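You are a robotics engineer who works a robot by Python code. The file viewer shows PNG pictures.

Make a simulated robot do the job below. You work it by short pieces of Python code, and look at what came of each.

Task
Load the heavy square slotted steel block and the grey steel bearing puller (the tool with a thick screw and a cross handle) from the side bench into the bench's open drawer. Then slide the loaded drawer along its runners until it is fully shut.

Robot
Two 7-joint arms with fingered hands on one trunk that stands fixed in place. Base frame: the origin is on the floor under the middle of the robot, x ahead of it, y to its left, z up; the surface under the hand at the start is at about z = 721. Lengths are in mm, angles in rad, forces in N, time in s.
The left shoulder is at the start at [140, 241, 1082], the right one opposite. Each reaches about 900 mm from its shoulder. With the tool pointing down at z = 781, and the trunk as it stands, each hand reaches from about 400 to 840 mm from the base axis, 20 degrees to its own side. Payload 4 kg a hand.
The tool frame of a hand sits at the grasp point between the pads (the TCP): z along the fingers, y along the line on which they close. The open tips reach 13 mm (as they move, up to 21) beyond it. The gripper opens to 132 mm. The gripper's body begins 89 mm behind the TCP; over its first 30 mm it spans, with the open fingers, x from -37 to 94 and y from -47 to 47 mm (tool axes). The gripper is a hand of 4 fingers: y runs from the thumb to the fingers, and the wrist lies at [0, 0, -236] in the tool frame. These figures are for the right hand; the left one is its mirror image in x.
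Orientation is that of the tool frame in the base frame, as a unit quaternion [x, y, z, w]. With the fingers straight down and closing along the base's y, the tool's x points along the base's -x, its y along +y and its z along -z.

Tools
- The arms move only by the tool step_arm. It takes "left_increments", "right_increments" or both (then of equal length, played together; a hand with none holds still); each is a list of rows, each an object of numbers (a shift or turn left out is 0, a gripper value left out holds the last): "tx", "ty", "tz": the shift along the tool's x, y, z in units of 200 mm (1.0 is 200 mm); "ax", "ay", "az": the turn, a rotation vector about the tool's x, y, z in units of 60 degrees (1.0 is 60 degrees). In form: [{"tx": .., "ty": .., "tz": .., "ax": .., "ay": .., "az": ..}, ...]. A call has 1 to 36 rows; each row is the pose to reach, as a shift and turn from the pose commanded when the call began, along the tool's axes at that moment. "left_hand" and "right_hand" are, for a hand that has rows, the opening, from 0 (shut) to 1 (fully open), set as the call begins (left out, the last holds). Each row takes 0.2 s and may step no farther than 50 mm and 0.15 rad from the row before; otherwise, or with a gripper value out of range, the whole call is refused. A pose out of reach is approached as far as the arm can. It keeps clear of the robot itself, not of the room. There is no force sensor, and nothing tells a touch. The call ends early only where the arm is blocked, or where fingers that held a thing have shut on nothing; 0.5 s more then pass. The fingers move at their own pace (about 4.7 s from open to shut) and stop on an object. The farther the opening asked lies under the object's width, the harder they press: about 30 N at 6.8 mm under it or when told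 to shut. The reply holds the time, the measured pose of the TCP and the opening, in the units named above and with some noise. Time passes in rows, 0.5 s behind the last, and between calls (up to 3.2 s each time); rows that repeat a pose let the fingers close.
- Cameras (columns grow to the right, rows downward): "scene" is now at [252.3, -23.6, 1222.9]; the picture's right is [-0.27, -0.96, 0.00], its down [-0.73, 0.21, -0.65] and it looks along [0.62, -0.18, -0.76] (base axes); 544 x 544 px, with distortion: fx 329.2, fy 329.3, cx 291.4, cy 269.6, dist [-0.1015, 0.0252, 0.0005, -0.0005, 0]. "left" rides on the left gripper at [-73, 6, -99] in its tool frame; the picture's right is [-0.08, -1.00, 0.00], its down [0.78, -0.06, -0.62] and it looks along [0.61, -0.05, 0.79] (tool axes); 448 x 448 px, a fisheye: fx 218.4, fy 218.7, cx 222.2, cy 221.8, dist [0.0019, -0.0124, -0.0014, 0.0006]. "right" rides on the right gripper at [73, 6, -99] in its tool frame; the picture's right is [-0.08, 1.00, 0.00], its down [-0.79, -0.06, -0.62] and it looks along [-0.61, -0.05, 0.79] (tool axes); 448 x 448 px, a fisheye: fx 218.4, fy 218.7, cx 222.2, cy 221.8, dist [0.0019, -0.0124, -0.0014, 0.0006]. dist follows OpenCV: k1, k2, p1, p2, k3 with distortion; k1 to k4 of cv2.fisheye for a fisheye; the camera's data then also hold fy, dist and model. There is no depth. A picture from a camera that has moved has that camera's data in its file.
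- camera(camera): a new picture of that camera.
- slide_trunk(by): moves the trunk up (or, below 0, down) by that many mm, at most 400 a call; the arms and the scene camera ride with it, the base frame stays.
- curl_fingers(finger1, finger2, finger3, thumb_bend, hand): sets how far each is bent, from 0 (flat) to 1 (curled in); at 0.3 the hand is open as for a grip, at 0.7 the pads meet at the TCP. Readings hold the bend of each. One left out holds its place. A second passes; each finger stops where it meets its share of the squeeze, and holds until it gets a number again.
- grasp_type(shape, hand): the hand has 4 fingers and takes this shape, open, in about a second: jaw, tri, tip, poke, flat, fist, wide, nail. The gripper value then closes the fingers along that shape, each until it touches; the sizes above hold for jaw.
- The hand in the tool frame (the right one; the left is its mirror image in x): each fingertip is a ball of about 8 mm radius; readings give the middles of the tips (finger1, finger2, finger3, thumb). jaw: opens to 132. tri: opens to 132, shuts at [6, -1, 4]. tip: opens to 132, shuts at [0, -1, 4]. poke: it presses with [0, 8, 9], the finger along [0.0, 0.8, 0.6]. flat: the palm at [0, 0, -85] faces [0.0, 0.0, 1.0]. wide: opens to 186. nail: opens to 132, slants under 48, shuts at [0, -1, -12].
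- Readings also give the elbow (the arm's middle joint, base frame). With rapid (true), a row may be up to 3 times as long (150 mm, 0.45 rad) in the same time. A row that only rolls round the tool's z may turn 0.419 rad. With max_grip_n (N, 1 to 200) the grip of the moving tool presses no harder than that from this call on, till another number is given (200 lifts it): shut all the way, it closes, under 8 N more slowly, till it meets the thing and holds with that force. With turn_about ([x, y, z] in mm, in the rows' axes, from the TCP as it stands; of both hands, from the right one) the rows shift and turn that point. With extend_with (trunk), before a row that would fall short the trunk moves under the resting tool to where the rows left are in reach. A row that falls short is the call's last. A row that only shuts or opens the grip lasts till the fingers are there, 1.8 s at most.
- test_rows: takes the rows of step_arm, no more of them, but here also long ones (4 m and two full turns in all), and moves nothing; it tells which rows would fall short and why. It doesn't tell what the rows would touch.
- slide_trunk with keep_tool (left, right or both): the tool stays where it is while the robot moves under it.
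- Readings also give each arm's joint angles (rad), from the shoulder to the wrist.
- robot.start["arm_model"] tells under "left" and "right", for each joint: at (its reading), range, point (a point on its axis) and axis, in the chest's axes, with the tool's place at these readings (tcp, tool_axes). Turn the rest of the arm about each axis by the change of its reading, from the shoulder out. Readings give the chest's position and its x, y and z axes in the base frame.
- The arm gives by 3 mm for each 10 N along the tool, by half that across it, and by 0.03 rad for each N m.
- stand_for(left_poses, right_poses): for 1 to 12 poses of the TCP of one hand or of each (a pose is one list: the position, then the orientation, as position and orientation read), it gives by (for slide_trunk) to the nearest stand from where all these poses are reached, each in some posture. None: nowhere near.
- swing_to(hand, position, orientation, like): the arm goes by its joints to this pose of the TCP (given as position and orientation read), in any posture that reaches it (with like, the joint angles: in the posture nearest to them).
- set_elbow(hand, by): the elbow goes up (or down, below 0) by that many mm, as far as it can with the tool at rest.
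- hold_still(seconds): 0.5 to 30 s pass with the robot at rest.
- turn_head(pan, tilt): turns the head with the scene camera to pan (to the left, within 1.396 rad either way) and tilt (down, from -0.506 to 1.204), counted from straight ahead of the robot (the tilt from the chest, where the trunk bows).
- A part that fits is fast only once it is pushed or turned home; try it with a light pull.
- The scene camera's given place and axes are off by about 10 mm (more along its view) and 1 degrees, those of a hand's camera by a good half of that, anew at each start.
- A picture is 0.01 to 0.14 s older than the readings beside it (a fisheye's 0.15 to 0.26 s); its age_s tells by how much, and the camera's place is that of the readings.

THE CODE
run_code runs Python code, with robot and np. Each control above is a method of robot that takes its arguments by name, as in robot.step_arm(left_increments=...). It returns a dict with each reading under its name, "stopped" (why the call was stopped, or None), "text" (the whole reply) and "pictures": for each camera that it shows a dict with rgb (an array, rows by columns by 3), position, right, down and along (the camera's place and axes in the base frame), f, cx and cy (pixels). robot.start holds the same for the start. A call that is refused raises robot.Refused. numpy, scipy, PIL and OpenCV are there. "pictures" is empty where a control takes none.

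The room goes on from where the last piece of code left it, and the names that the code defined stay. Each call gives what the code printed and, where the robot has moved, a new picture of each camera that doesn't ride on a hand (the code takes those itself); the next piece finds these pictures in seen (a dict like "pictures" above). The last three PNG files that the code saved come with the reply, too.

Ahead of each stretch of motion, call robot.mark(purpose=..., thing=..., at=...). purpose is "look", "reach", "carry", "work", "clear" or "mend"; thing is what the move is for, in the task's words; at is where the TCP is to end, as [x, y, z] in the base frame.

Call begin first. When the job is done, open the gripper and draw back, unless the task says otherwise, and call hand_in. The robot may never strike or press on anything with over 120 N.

Request:
begin()

```text
The code runs in /workdir/runs/start0.
time: 0.0
left_position: [526.0, 70.7, 1185.2]
left_orientation: [0.0, 1.0, 0.0, 0.0]
left_grip_width: 131.8
left_shape: jaw
left_bend: [0.3, 0.3, 0.3, 0.3]
left_fingertips: [[-22.5, 74.6, 4.8], [-0.8, 74.1, 5.3], [23.3, 73.1, 4.2], [-0.3, -75.8, 3.4]]
left_joint angles: [2.96, 0.281, 1.087, 1.412, -0.604, -1.674, 2.498]
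left_elbow: [325.9, 310.5, 1364.6]
right_position: [514.4, -364.7, 1165.8]
right_orientation: [0.0, 1.0, 0.0, -0.001]
right_grip_width: 132.0
right_shape: jaw
right_bend: [0.3, 0.3, 0.3, 0.3]
right_fingertips: [[23.2, 74.3, 5.1], [-0.3, 73.5, 5.2], [-23.8, 74.4, 4.8], [-0.4, -74.7, 4.1]]
right_joint angles: [2.96, 0.955, 1.101, 1.58, 2.143, 1.97, 2.173]
right_elbow: [264.6, -504.6, 1263.5]
trunk travel left (down, up): [-99.0, 252.0]
chest position: [121.0, 0.3, 1087.4]
chest axes: [[0.9368, 0.0, -0.3498], [0.0, 1.0, 0.0], [0.3498, 0.0, 0.9368]]
head pan, tilt: [-0.274, 0.864]
at 0 s; pictures: scene
```

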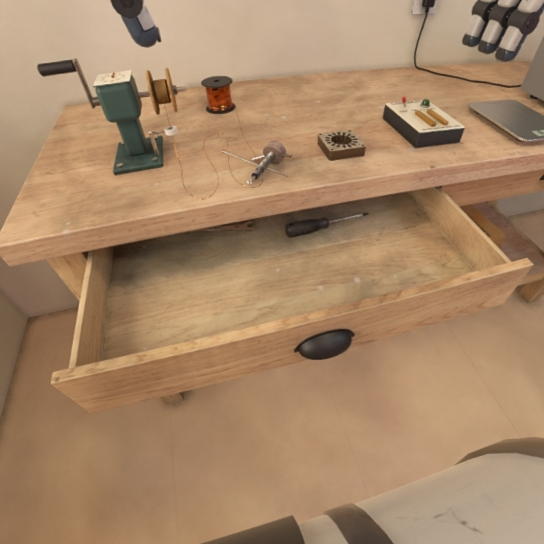

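```python
import numpy as np, cv2, json
from PIL import Image
print(robot.start.keys())
for k,v in robot.start.items():
    if k not in ('pictures','text'): print(k, v)
p=robot.start['pictures']['scene']
print({k:v for k,v in p.items() if k!='rgb'})
S0=p
im=Image.fromarray(p['rgb']); im.resize((1632,1632),Image.LANCZOS).save('s0.png')
L=robot.camera(camera='left')['pictures']['left']; R=robot.camera(camera='right')['pictures']['right']
print({k:v for k,v in L.items() if k!='rgb'})
print({k:v for k,v in R.items() if k!='rgb'})
Image.fromarray(L['rgb']).resize((1344,1344),Image.LANCZOS).save('l0.png')
Image.fromarray(R['rgb']).resize((1344,1344),Image.LANCZOS).save('r0.png')
```

```text
dict_keys(['stopped', 'text', 'time', 'left_position', 'left_orientation', 'left_grip_width', 'left_shape', 'left_bend', 'left_fingertips', 'left_joint angles', 'left_elbow', 'right_position', 'right_orientation', 'right_grip_width', 'right_shape', 'right_bend', 'right_fingertips', 'right_joint angles', 'right_elbow', 'trunk travel left (down, up)', 'chest position', 'chest axes', 'head pan, tilt', 'pictures', 'arm_model'])
stopped None
time 0.0
left_position [526.0, 70.7, 1185.2]
left_orientation [0.0, 1.0, 0.0, 0.0]
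left_grip_width 131.8
left_shape jaw
left_bend [0.3, 0.3, 0.3, 0.3]
left_fingertips [[-22.5, 74.6, 4.8], [-0.8, 74.1, 5.3], [23.3, 73.1, 4.2], [-0.3, -75.8, 3.4]]
left_joint angles [2.96, 0.281, 1.087, 1.412, -0.604, -1.674, 2.498]
left_elbow [325.9, 310.5, 1364.6]
right_position [514.4, -364.7, 1165.8]
right_orientation [0.0, 1.0, 0.0, -0.001]
right_grip_width 132.0
right_shape jaw
right_bend [0.3, 0.3, 0.3, 0.3]
right_fingertips [[23.2, 74.3, 5.1], [-0.3, 73.5, 5.2], [-23.8, 74.4, 4.8], [-0.4, -74.7, 4.1]]
right_joint angles [2.96, 0.955, 1.101, 1.58, 2.143, 1.97, 2.173]
right_elbow [264.6, -504.6, 1263.5]
trunk travel left (down, up) [-99.0, 252.0]
chest position [121.0, 0.3, 1087.4]
chest axes [[0.9368, 0.0, -0.3498], [0.0, 1.0, 0.0], [0.3498, 0.0, 0.9368]]
head pan, tilt [-0.274, 0.864]
arm_model {'left': {'at': [2.96008, 0.281, 1.08717, 1.4111, -0.60423, -1.67447, 2.49809], 'range': [[-1.15192, 2.96706], [-0.40143, 2.56563], [-2.56563, 2.56563], [0.03491, 2.51327], [-2.86234, 2.86234], [-2.00713, 2.00713], [-3.00197, 3.00197]], 'point': [[20.0, 170.2, 0.0], [20.0, 241.2, 0.0], [37.9, 269.7, 97.3], [94.8, 310.5, 329.1], [150.6, 242.3, 387.7], [263.3, 70.9, 453.6], [282.5, 70.9, 402.1]], 'axis': [[0.0, -1.0, 0.0], [-0.9836, 0.0, 0.1806], [-0.1735, -0.2773, -0.945], [0.8475, 0.4468, -0.2867], [-0.5229, 0.7957, -0.3057], [-0.7494, -0.6, -0.2798], [-0.3499, 0.0001, 0.9368]], 'slides': [False, False, False, False, False, False, False], 'tcp': [345.9, 70.8, 232.2], 'tool_axes': [[-0.9368, -0.0001, -0.3499], [0.0, 1.0, -0.0001], [0.3499, -0.0001, -0.9368]]}, 'right': {'at': [2.96008, 0.95522, 1.10218, 1.57935, 2.14396, 1.97048, 2.17328], 'range': [[-1.15192, 2.96706], [-0.40143, 2.56563], [-2.56563, 2.56563], [0.03491, 2.51327], [-2.86234, 2.86234], [-2.00713, 2.00713], [-3.00197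, 3.00197]], 'point': [[20.0, -170.2, 0.0], [20.0, -241.2, 0.0], [30.7, -325.3, 58.5], [73.3, -505.7, 214.2], [134.9, -477.5, 295.5], [258.8, -365.1, 431.3], [278.0, -365.0, 379.7]], 'axis': [[0.0, -1.0, 0.0], [0.9836, 0.0, -0.1806], [0.1043, -0.8165, 0.5679], [-0.8109, 0.2608, 0.5238], [0.5749, 0.522, 0.6301], [-0.5315, 0.8237, -0.1975], [0.3493, 0.0008, -0.937]], 'slides': [False, False, False, False, False, False, False], 'tcp': [341.3, -364.9, 209.8], 'tool_axes': [[-0.937, -0.0004, -0.3493], [-0.0006, 1.0, 0.0006], [0.3493, 0.0008, -0.937]]}}
{'position': array([ 252.3,  -23.6, 1222.9]), 'right': array([-0.2704, -0.9627,  0.    ]), 'down': array([-0.7326,  0.2057, -0.6489]), 'along': array([ 0.6247, -0.1755, -0.7609]), 'f': 329.2, 'cx': 291.4, 'cy': 269.6, 'fy': 329.3, 'dist': array([-0.1015,  0.0252,  0.0005, -0.0005,  0.    ]), 'model': 'radial', 'age_s': 0.033}
{'position': array([ 598.8,   76.9, 1281.8]), 'right': array([ 0.0789, -0.9969,  0.0012]), 'down': array([-0.7858, -0.0615,  0.6154]), 'along': array([-0.6133, -0.0496, -0.7883]), 'f': 218.4, 'cx': 222.2, 'cy': 221.8, 'fy': 218.7, 'dist': array([ 0.0019, -0.0124, -0.0014,  0.0006]), 'model': 'fisheye', 'age_s': 0.193}
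{'position': array([ 440. , -358.6, 1263. ]), 'right': array([0.0777, 0.9969, 0.0014]), 'down': array([ 0.7839, -0.0619,  0.6178]), 'along': array([ 0.616 , -0.0469, -0.7864]), 'f': 218.4, 'cx': 222.2, 'cy': 221.8, 'fy': 218.7, 'dist': array([ 0.0019, -0.0124, -0.0014,  0.0006]), 'model': 'fisheye', 'age_s': 0.16}
at 0 s; pictures: s0.png, l0.png, r0.png
```

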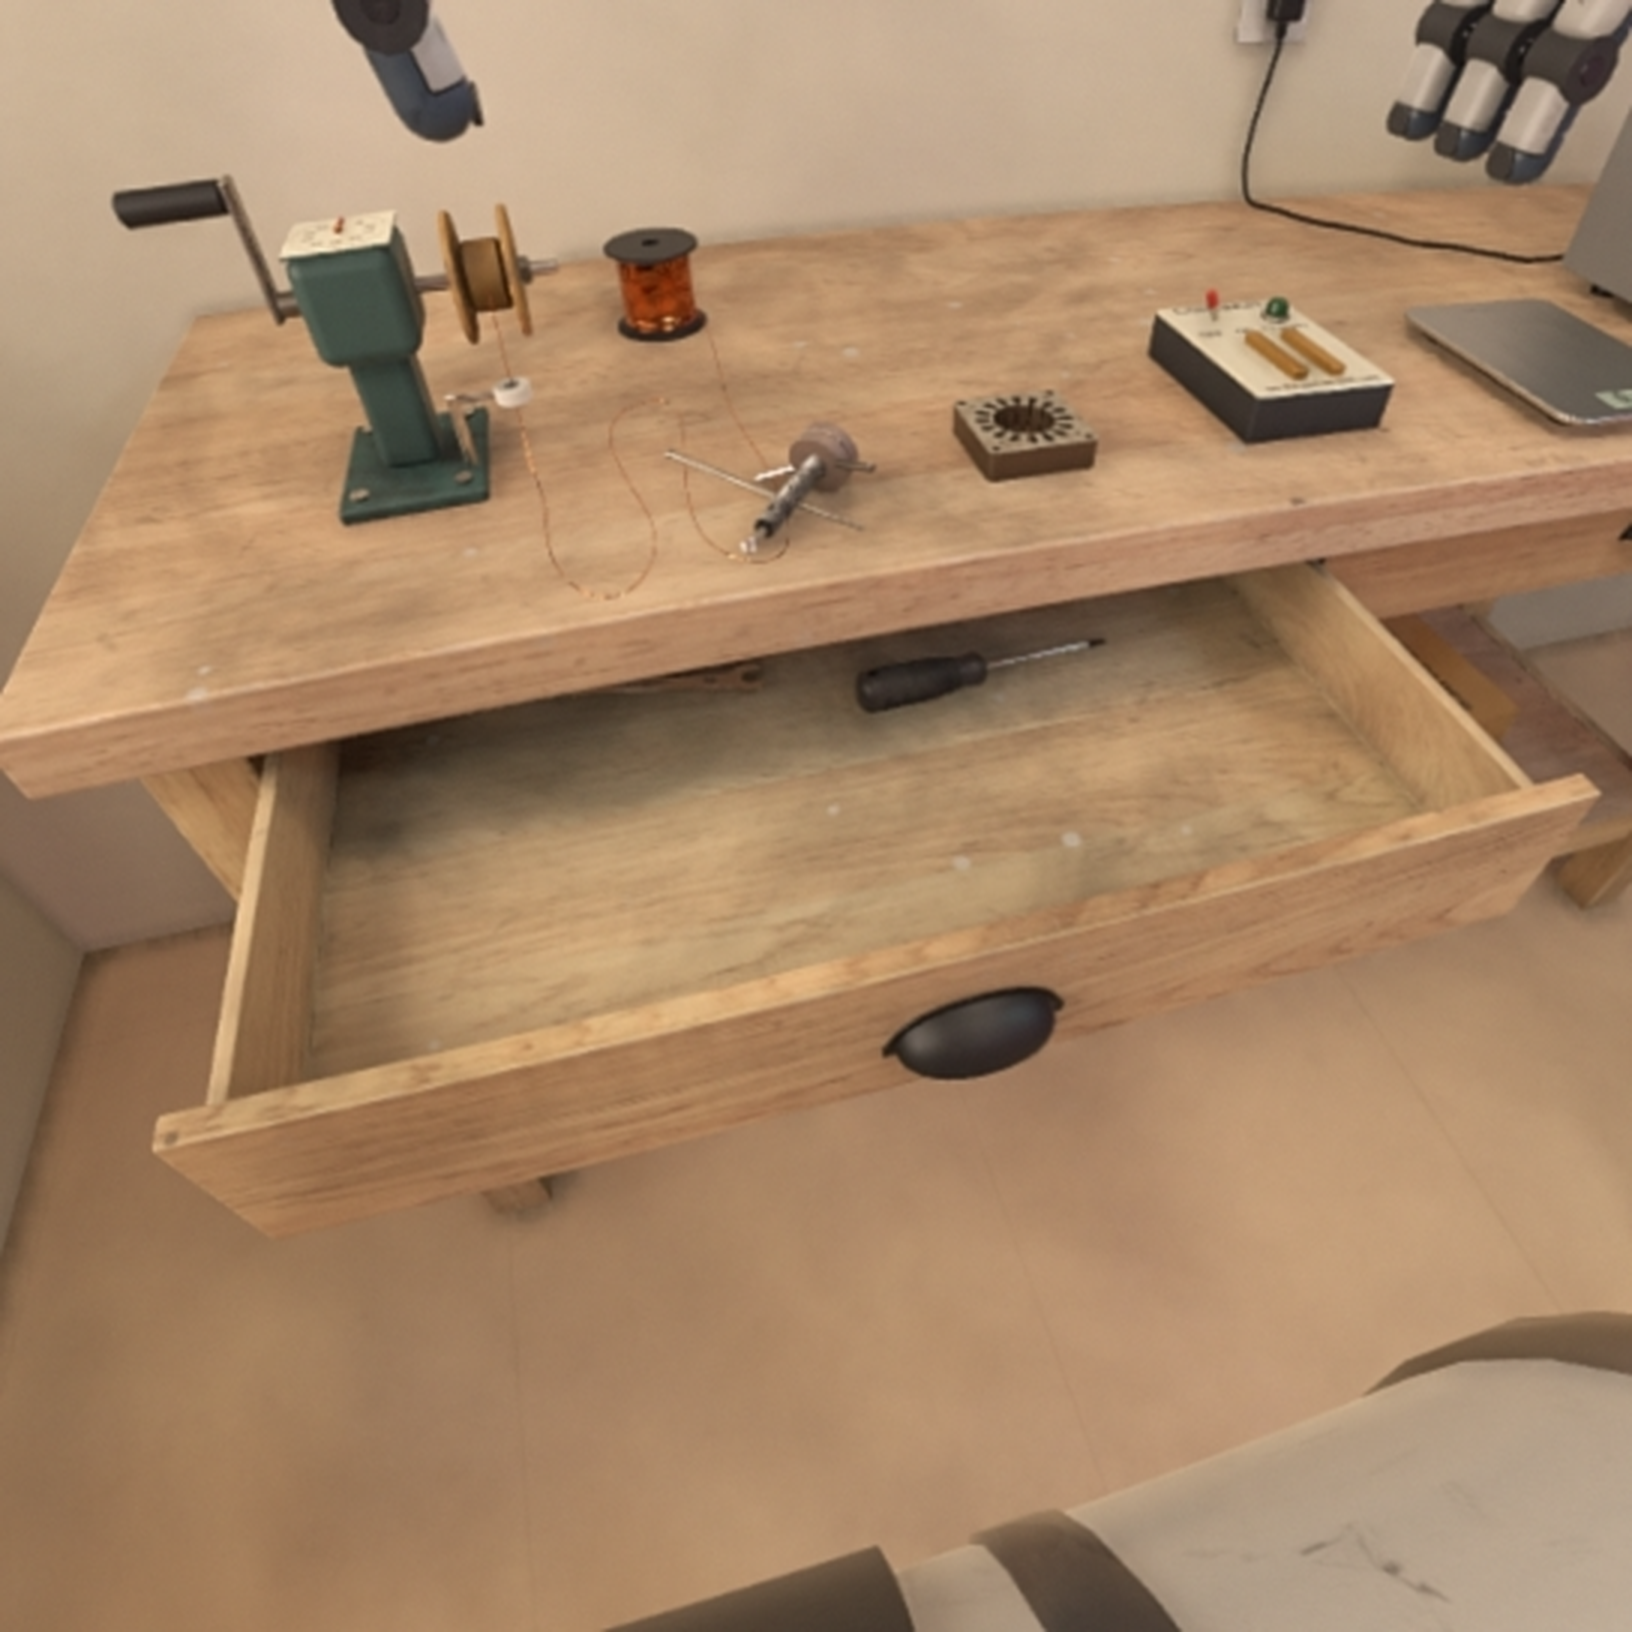

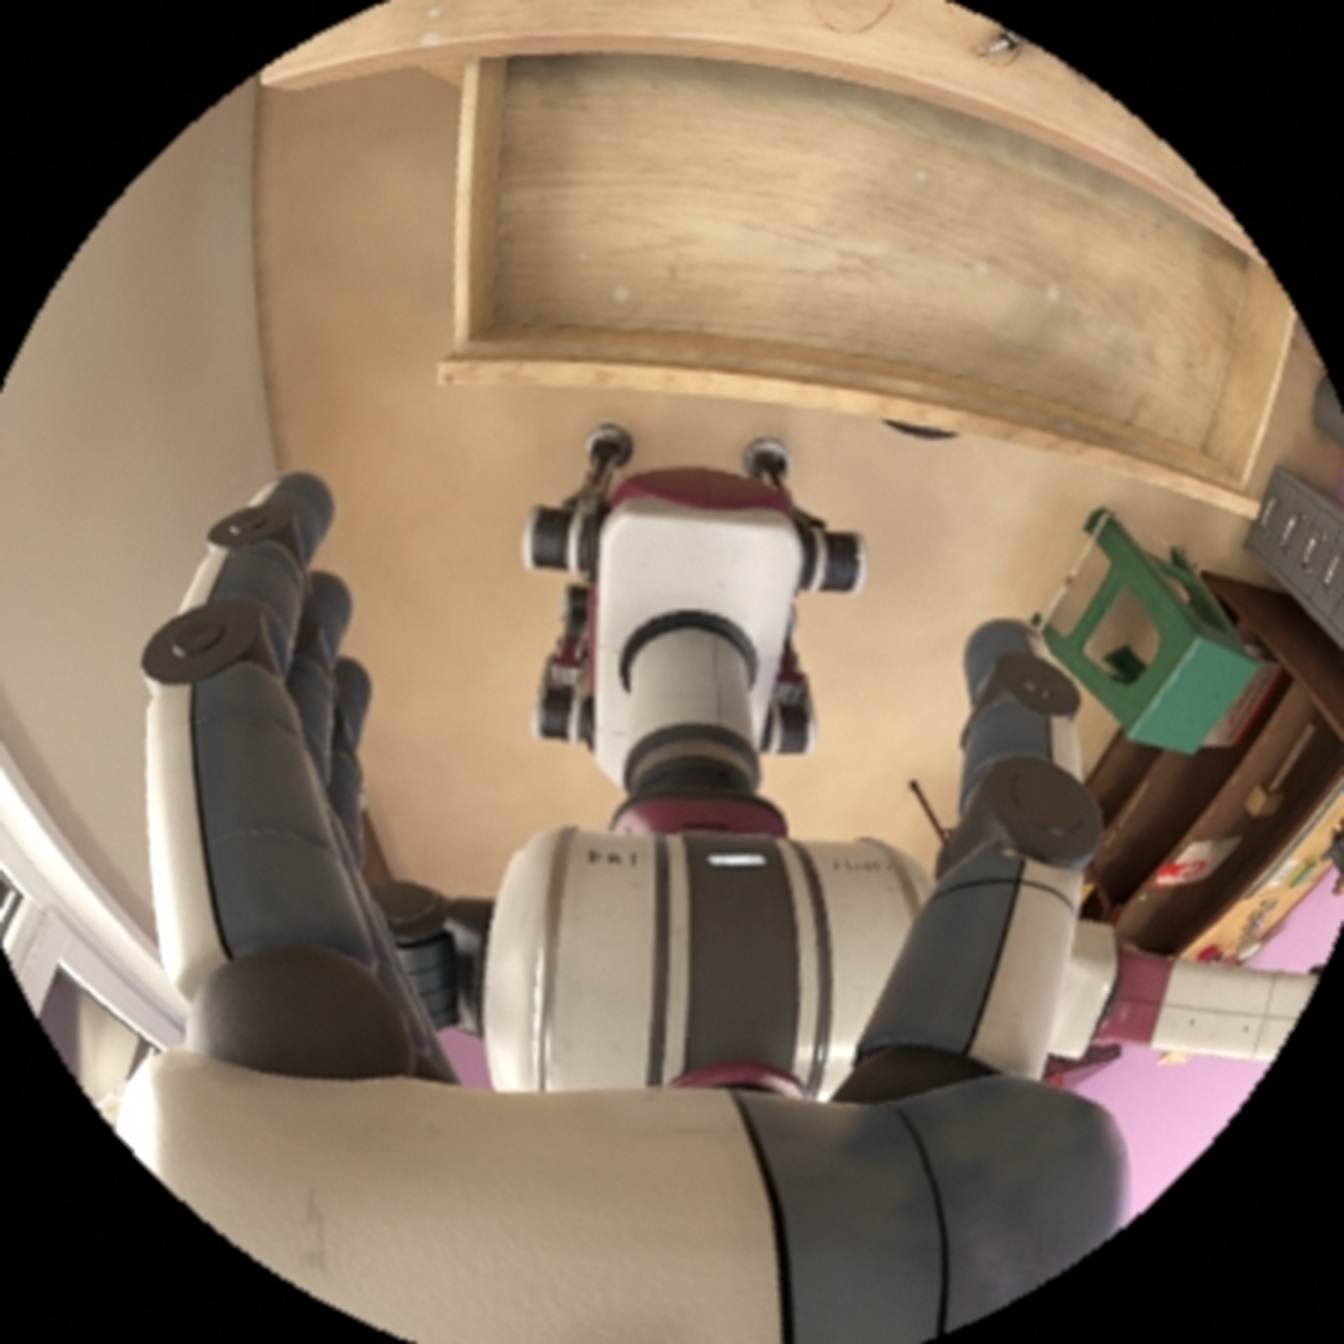

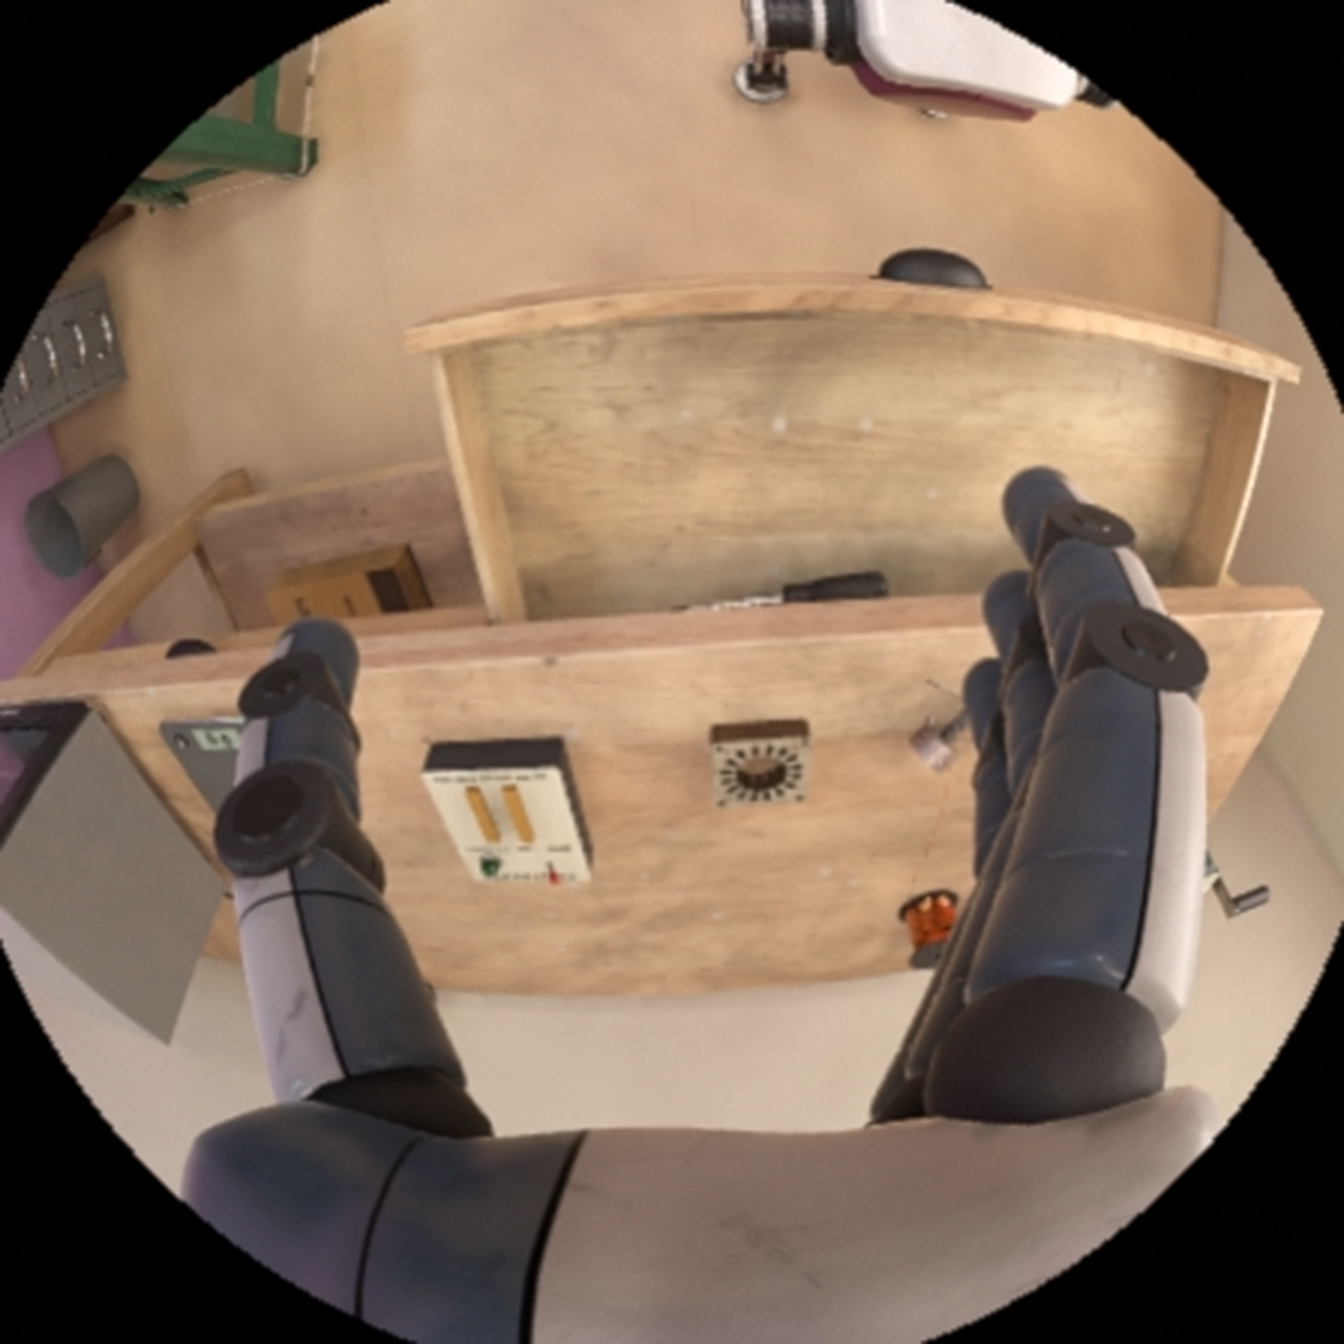

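```python
from scipy.spatial.transform import Rotation as Rot, Slerp
from scipy.optimize import least_squares
def Kof(p): return np.array([[p['f'],0,p['cx']],[0,p.get('fy',p['f']),p['cy']],[0,0,1.]])
def Rof(p):
    M=np.array([p['right'],p['down'],p['along']],float).T
    u,s,vt=np.linalg.svd(M); return u@vt
def ray(p,u,v):
    pt=np.array([[[u,v]]],float)
    if p['model']=='fisheye':
        x=(u-p['cx'])/p['f']; y=(v-p['cy'])/p['fy']; td=np.hypot(x,y); k=p['dist']; t=td
        for _ in range(20): t=td/(1+k[0]*t**2+k[1]*t**4+k[2]*t**6+k[3]*t**8)
        d=np.array([np.sin(t)*x/max(td,1e-9),np.sin(t)*y/max(td,1e-9),np.cos(t)])
    else:
        n=cv2.undistortPointsIter(pt,Kof(p),np.array(p['dist'],float),None,None,(3,100,1e-9))[0,0]
        d=np.array([n[0],n[1],1.])
    d=Rof(p)@d
    return np.array(p['position'],float), d/np.linalg.norm(d)
def proj(p,X):
    X=np.atleast_2d(np.array(X,float)); c=(X-p['position'])@Rof(p)
    if p['model']=='fisheye':
        r=np.hypot(c[:,0],c[:,1]); t=np.arctan2(r,c[:,2]); k=p['dist']
        td=t*(1+k[0]*t**2+k[1]*t**4+k[2]*t**6+k[3]*t**8)
        out=np.c_[p['cx']+p['f']*td*c[:,0]/np.maximum(r,1e-9),p['cy']+p['fy']*td*c[:,1]/np.maximum(r,1e-9)]
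    else:
        out=cv2.projectPoints(c.reshape(-1,1,3),np.zeros(3),np.zeros(3),Kof(p),np.array(p['dist'],float))[0].reshape(-1,2)
    return out
def onz(p,u,v,z):
    o,d=ray(p,u,v); return o+d*(z-o[2])/d[2]
def tri(obs):
    A=np.zeros((3,3)); b=np.zeros(3); rs=[]
    for p,u,v in obs:
        o,d=ray(p,u,v); M=np.eye(3)-np.outer(d,d); A+=M; b+=M@o; rs.append((o,d))
    X=np.linalg.solve(A,b)
    return X,[np.linalg.norm(np.cross(X-o,d)) for o,d in rs]
def shot(cam,n=6):
    ps=[robot.camera(camera=cam)['pictures'][cam] for _ in range(n)]
    p=dict(ps[-1]); p['rgb']=np.mean([q['rgb'].astype(float) for q in ps],0).round().astype(np.uint8)
    for k in ('position','right','down','along'): p[k]=np.mean([q[k] for q in ps],0)
    return p
from PIL import ImageDraw
def zoom(p,box,name,s=10,pts=None,step=10,lines=None):
    x0,y0,x1,y1=box
    im=Image.fromarray(p['rgb']).crop(box).resize(((x1-x0)*s,(y1-y0)*s),Image.BICUBIC)
    d=ImageDraw.Draw(im)
    f=lambda u,v:((u-x0+.5)*s,(v-y0+.5)*s)
    for u in range((x0//step+1)*step,x1,step):
        a=f(u,y0)[0]; d.line([a,0,a,10],fill=(0,0,255)); d.text((a+2,10),str(u),fill=(0,0,255))
    for v in range((y0//step+1)*step,y1,step):
        a=f(x0,v)[1]; d.line([0,a,10,a],fill=(0,0,255)); d.text((12,a-5),str(v),fill=(0,0,255))
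    if pts is not None:
        for u,v in pts:
            a,b=f(u,v); d.ellipse([a-3,b-3,a+3,b+3],outline=(0,255,0))
    if lines is not None:
        for ln in lines:
            d.line([f(u,v) for u,v in ln],fill=(0,255,0))
    im.save(name)
S0=shot('scene',10); R0=shot('right',10); L0=shot('left',10)
zoom(S0,(195,115,315,215),'a.png',12)
zoom(S0,(300,115,380,175),'b.png',14)
zoom(R0,(225,210,345,290),'c.png',12)
```

```text
at 0 s; pictures: a.png, b.png, c.png
```

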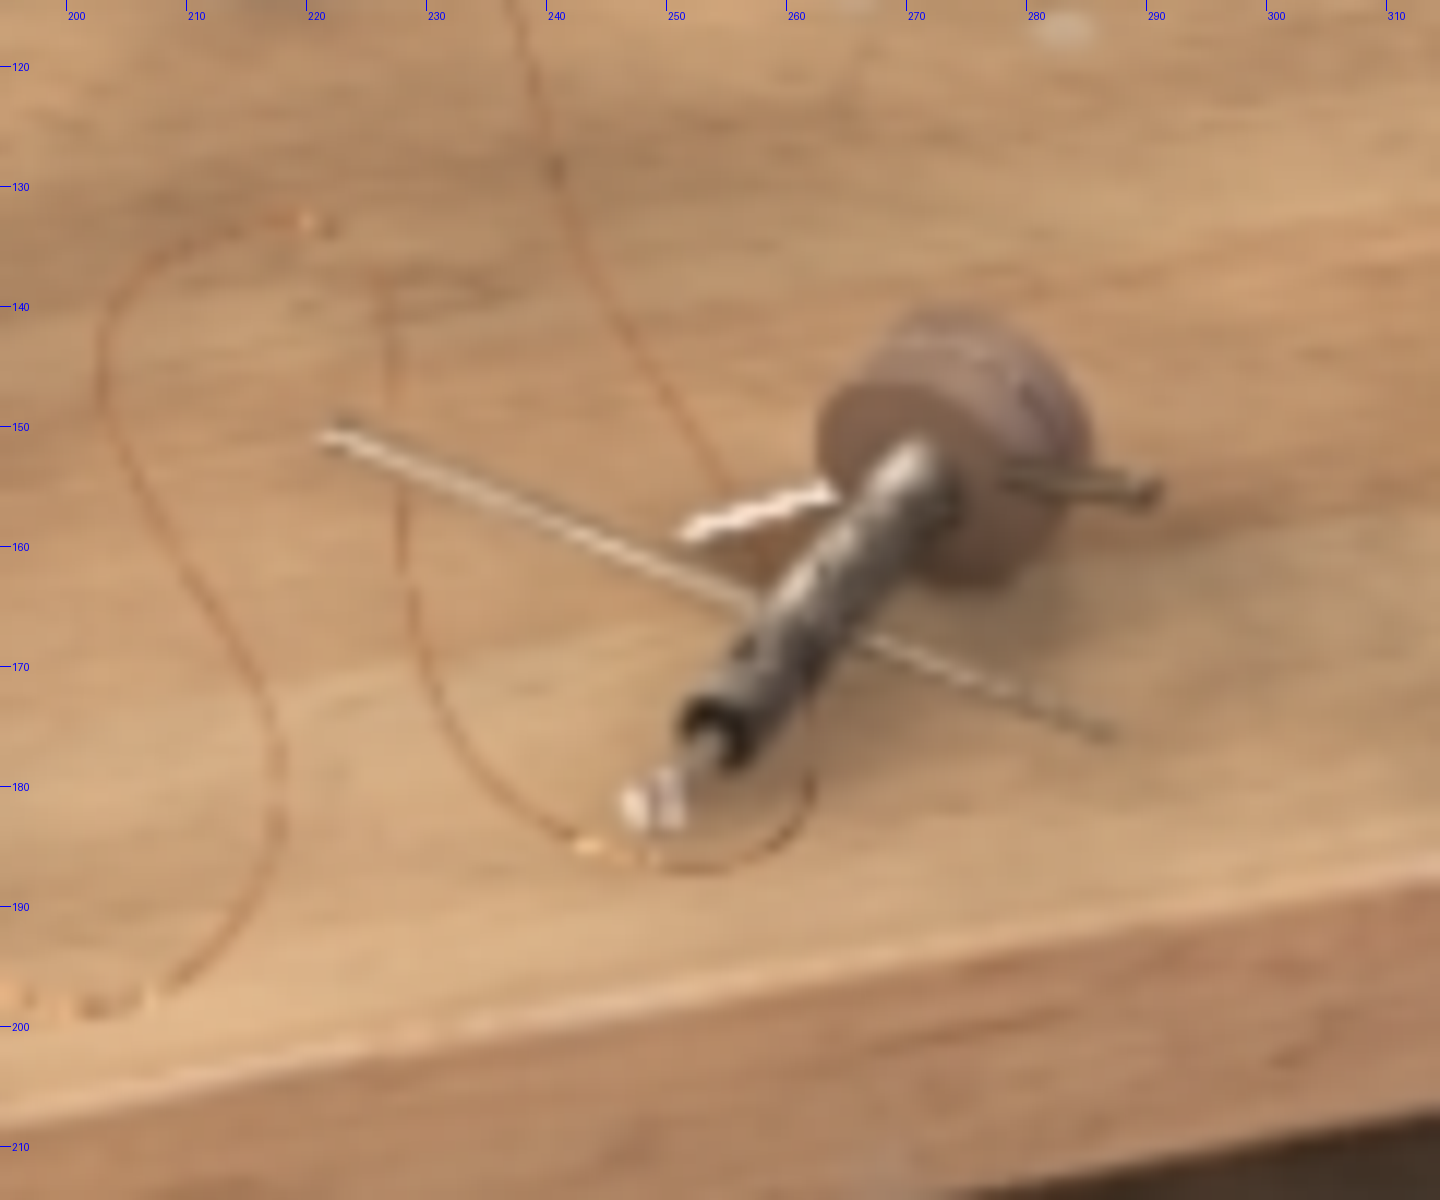

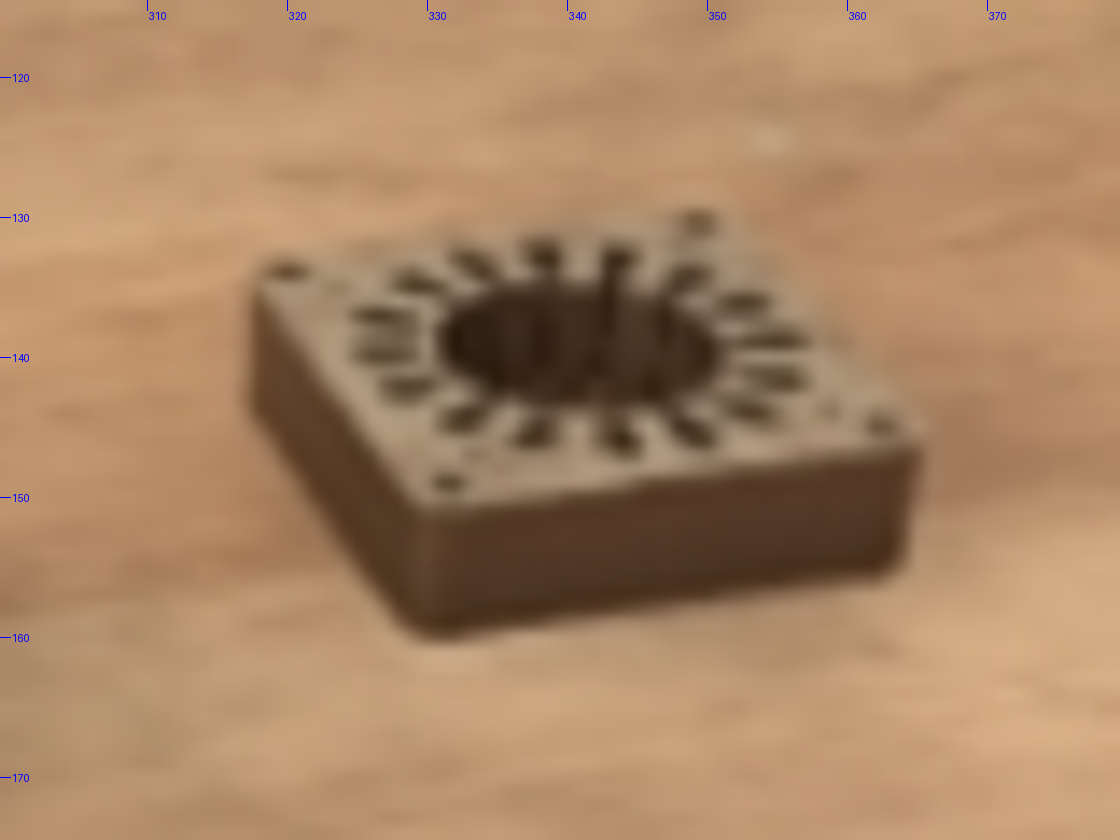

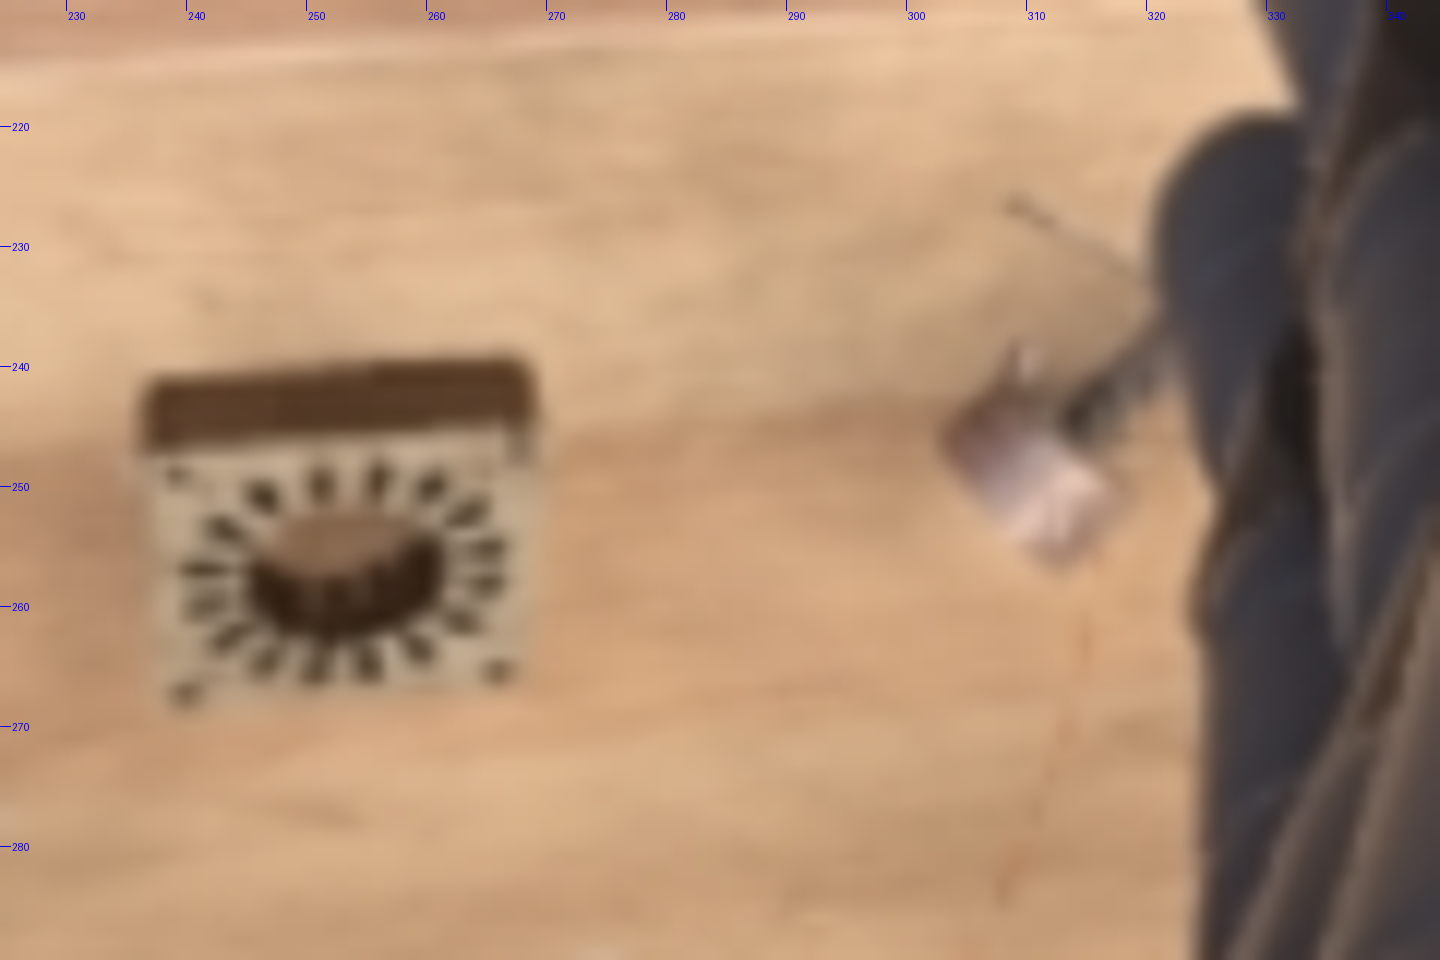

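```python
t3=lambda x,y:(x/3-.5,y/3-.5)
C={
'hNL':dict(S=(331.5,149.0),R=(267.5,246.7)),
'hNR':dict(S=(362.3,144.8),R=(239.2,249.0)),
'hFL':dict(S=(320,133.8),R=(266,265.4)),
'hFR':dict(S=(349.3,130.4),R=(239.8,267.2)),
'A':dict(S=t3(1071,840),R=t3(779,424),L=t3(1053,293)),
'B':dict(S=t3(961,863),R=t3(866,424),L=t3(983,268)),
'C':dict(S=t3(833,810),R=t3(932,493),L=t3(921,176)),
'D':dict(S=t3(1187,830),R=t3(686,414)),
'E':dict(S=t3(434,1044),R=t3(1149,370),L=t3(583,257)),
'fL':dict(S=t3(154,1150),R=t3(1299,367),L=t3(439,385)),
'fR':dict(S=t3(1599,794),R=t3(409,329),L=t3(1256,518)),
'benchL':dict(R=t3(1323,609),L=t3(263,79)),
'knot':dict(S=t3(1297,501),R=t3(550,661)),
'sp1':dict(S=t3(851,352),R=t3(825,872)),
'sp2':dict(S=t3(198,694),L=t3(431,40)),
'sp3':dict(S=t3(205,670),L=t3(434,14)),
'barR':dict(S=(287.3,175.8),R=(309,226.7)),
'sdh':dict(S=t3(985,667),R=t3(783,598)),
'red':dict(S=t3(1212,298),R=t3(554,879)),
}
P={'S':S0,'R':R0,'L':L0}
for k,c in C.items():
    X,e=tri([(P[n],*uv) for n,uv in c.items()]); print(k,X.round(1),np.round(e,1))
zoom(L0,(300,0,370,40),'c.png',16)
```

```text
hNL [ 834.  -273.4  873.4] [0.3 0.3]
hNR [ 838.2 -345.7  871. ] [0.2 0.2]
hFL [ 907.2 -273.   872.5] [1.4 1.4]
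hFR [ 911.5 -346.   869.2] [1.1 1.1]
A [ 615.9 -271.5  706.7] [8.8 2.9 6.8]
B [ 617.2 -192.9  707.8] [8.5 2.5 7.1]
C [ 686.  -122.2  706.8] [7.7 1.6 6.9]
D [ 608.4 -353.   691.7] [3.5 3.5]
E [565.4 147.8 687.7] [19.2 24.6  7.7]
fL [482.3 237.9 814.6] [3.1 2.6 2.2]
fR [ 483.8 -536.3  818.4] [9.6 4.  6.6]
benchL [730.7 350.9 867. ] [4.6 4.6]
knot [ 755.8 -477.6  846.1] [2.6 2.6]
sp1 [1070.  -229.5  848.5] [3.8 3.8]
sp2 [736.3 234.1 860.9] [3.5 3.5]
sp3 [756.8 233.7 861.2] [3.2 3.2]
barR [ 789.  -165.1  857.2] [1.8 1.8]
sdh [ 800.5 -268.1  701.5] [0.4 0.4]
red [ 977.7 -514.7  902.6] [2.1 2.1]
at 0 s; pictures: c.png
```

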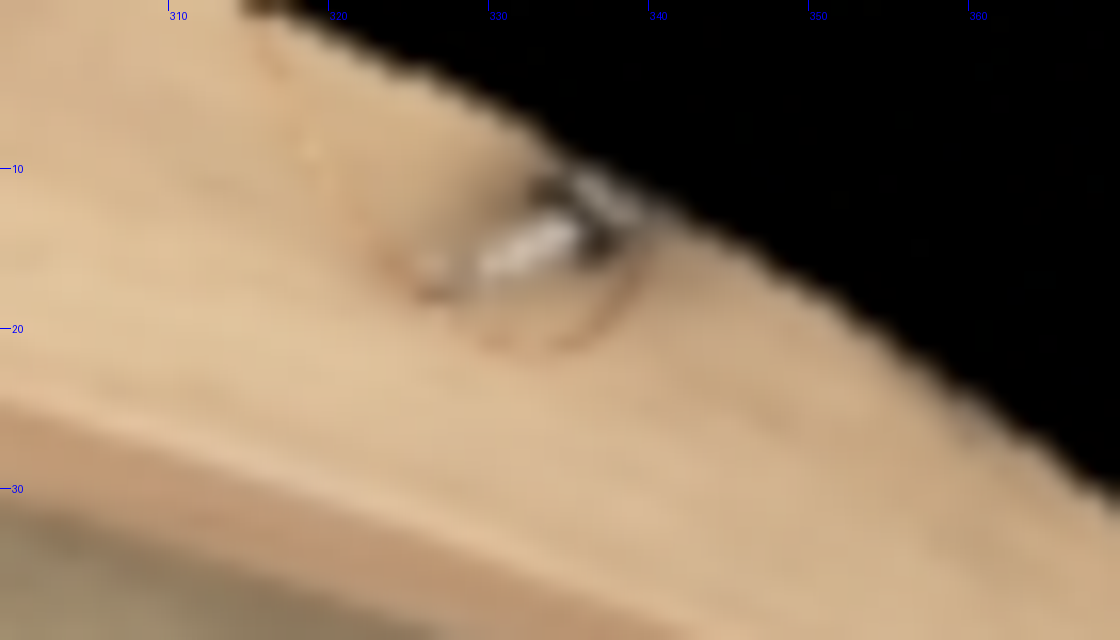

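```python
st=robot.start
def tips(r,h):
    return np.array(r[h+'_position'])+Rot.from_quat(r[h+'_orientation']).apply(np.array(r[h+'_fingertips']))
tl,tr=tips(st,'left'),tips(st,'right')
print(proj(S0,tl),proj(S0,tr),proj(R0,tr),proj(L0,tl))
zoom(S0,(100,0,190,70),'a.png',10,pts=proj(S0,tl))
zoom(S0,(444,0,544,80),'b.png',10,pts=proj(S0,tr))
zoom(R0,(60,130,400,300),'c.png',5,pts=proj(R0,tr))
r=robot.camera(camera='right'); print(r['text'])
```

```text
[[ -92.48864175   25.52959742]
 [-111.47586084   34.01962333]
 [-139.98867486   40.61672267]
 [ 150.55835281    9.05715589]] [[528.32042382  35.94625592]
 [508.80245009  28.62350988]
 [489.98067524  21.49908302]
 [633.63467331  22.17074629]] [[347.65304846 174.11377909]
 [338.48969199 207.59857658]
 [331.76544163 235.8806984 ]
 [107.76159876 223.41142444]] [[ 94.89529892 174.05222257]
 [103.36904852 205.12821903]
 [112.42629482 235.65824497]
 [339.51397728 222.54369769]]
taken
at 0 s; pictures: a.png, b.png, c.png
```

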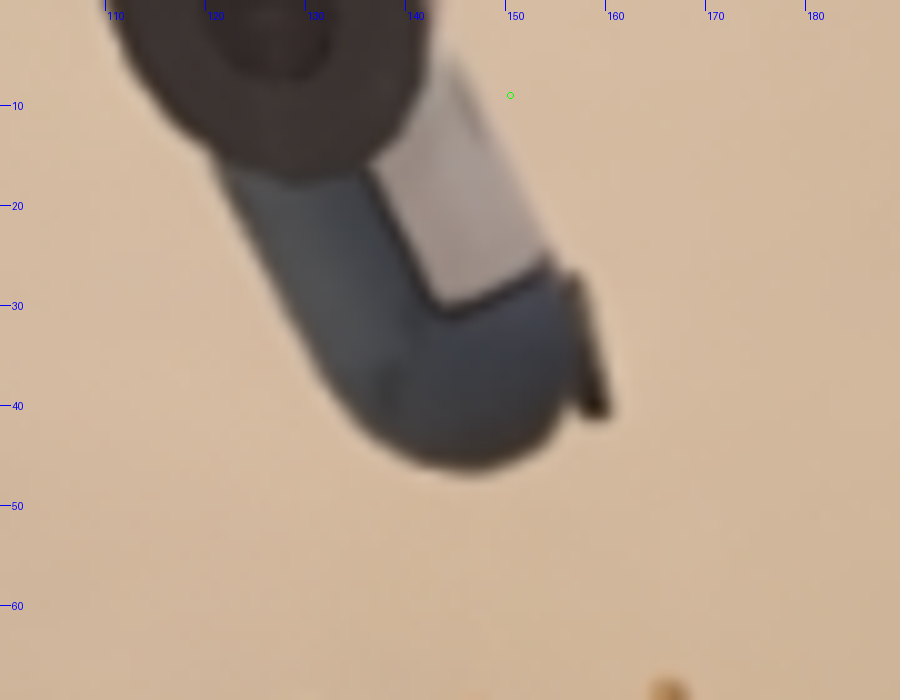

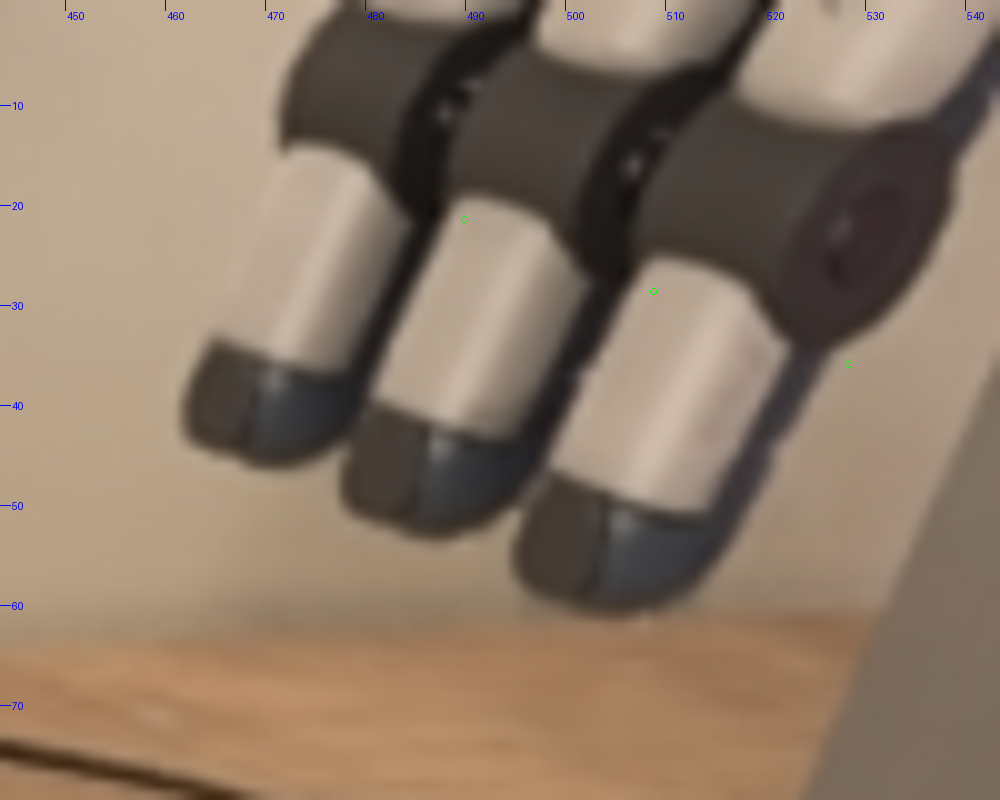

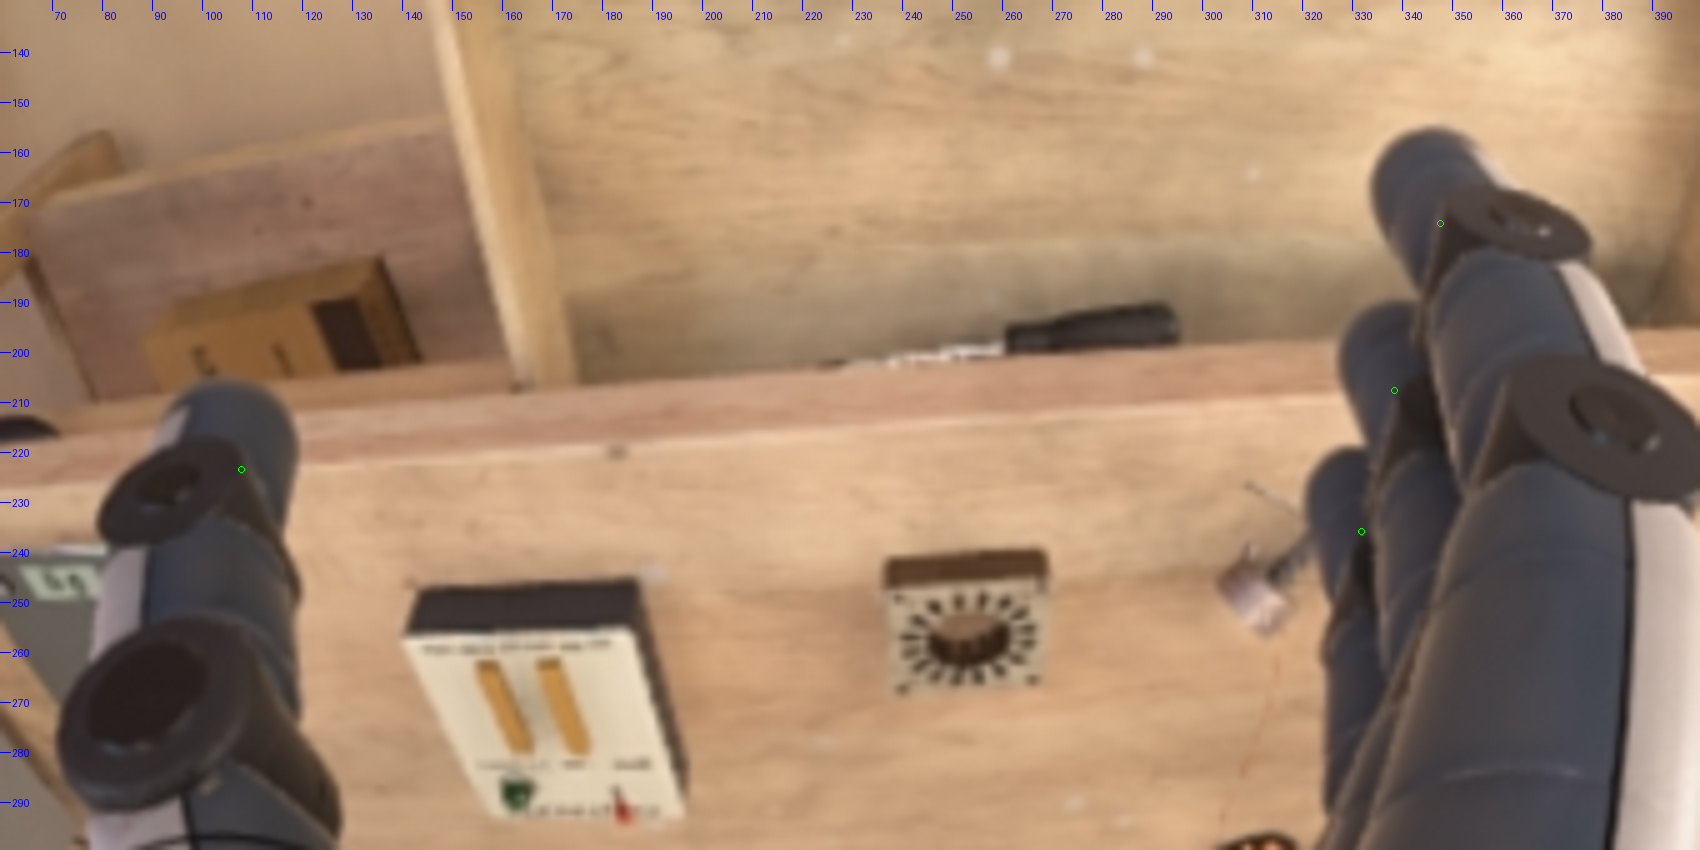

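```python
zoom(L0,(60,0,448,250),'a.png',4,pts=proj(L0,tl),step=20)
zoom(R0,(120,60,448,230),'b.png',5,step=20)
zoom(S0,(0,170,544,430),'c.png',3,step=20)
```

```text
at 0 s; pictures: a.png, b.png, c.png
```

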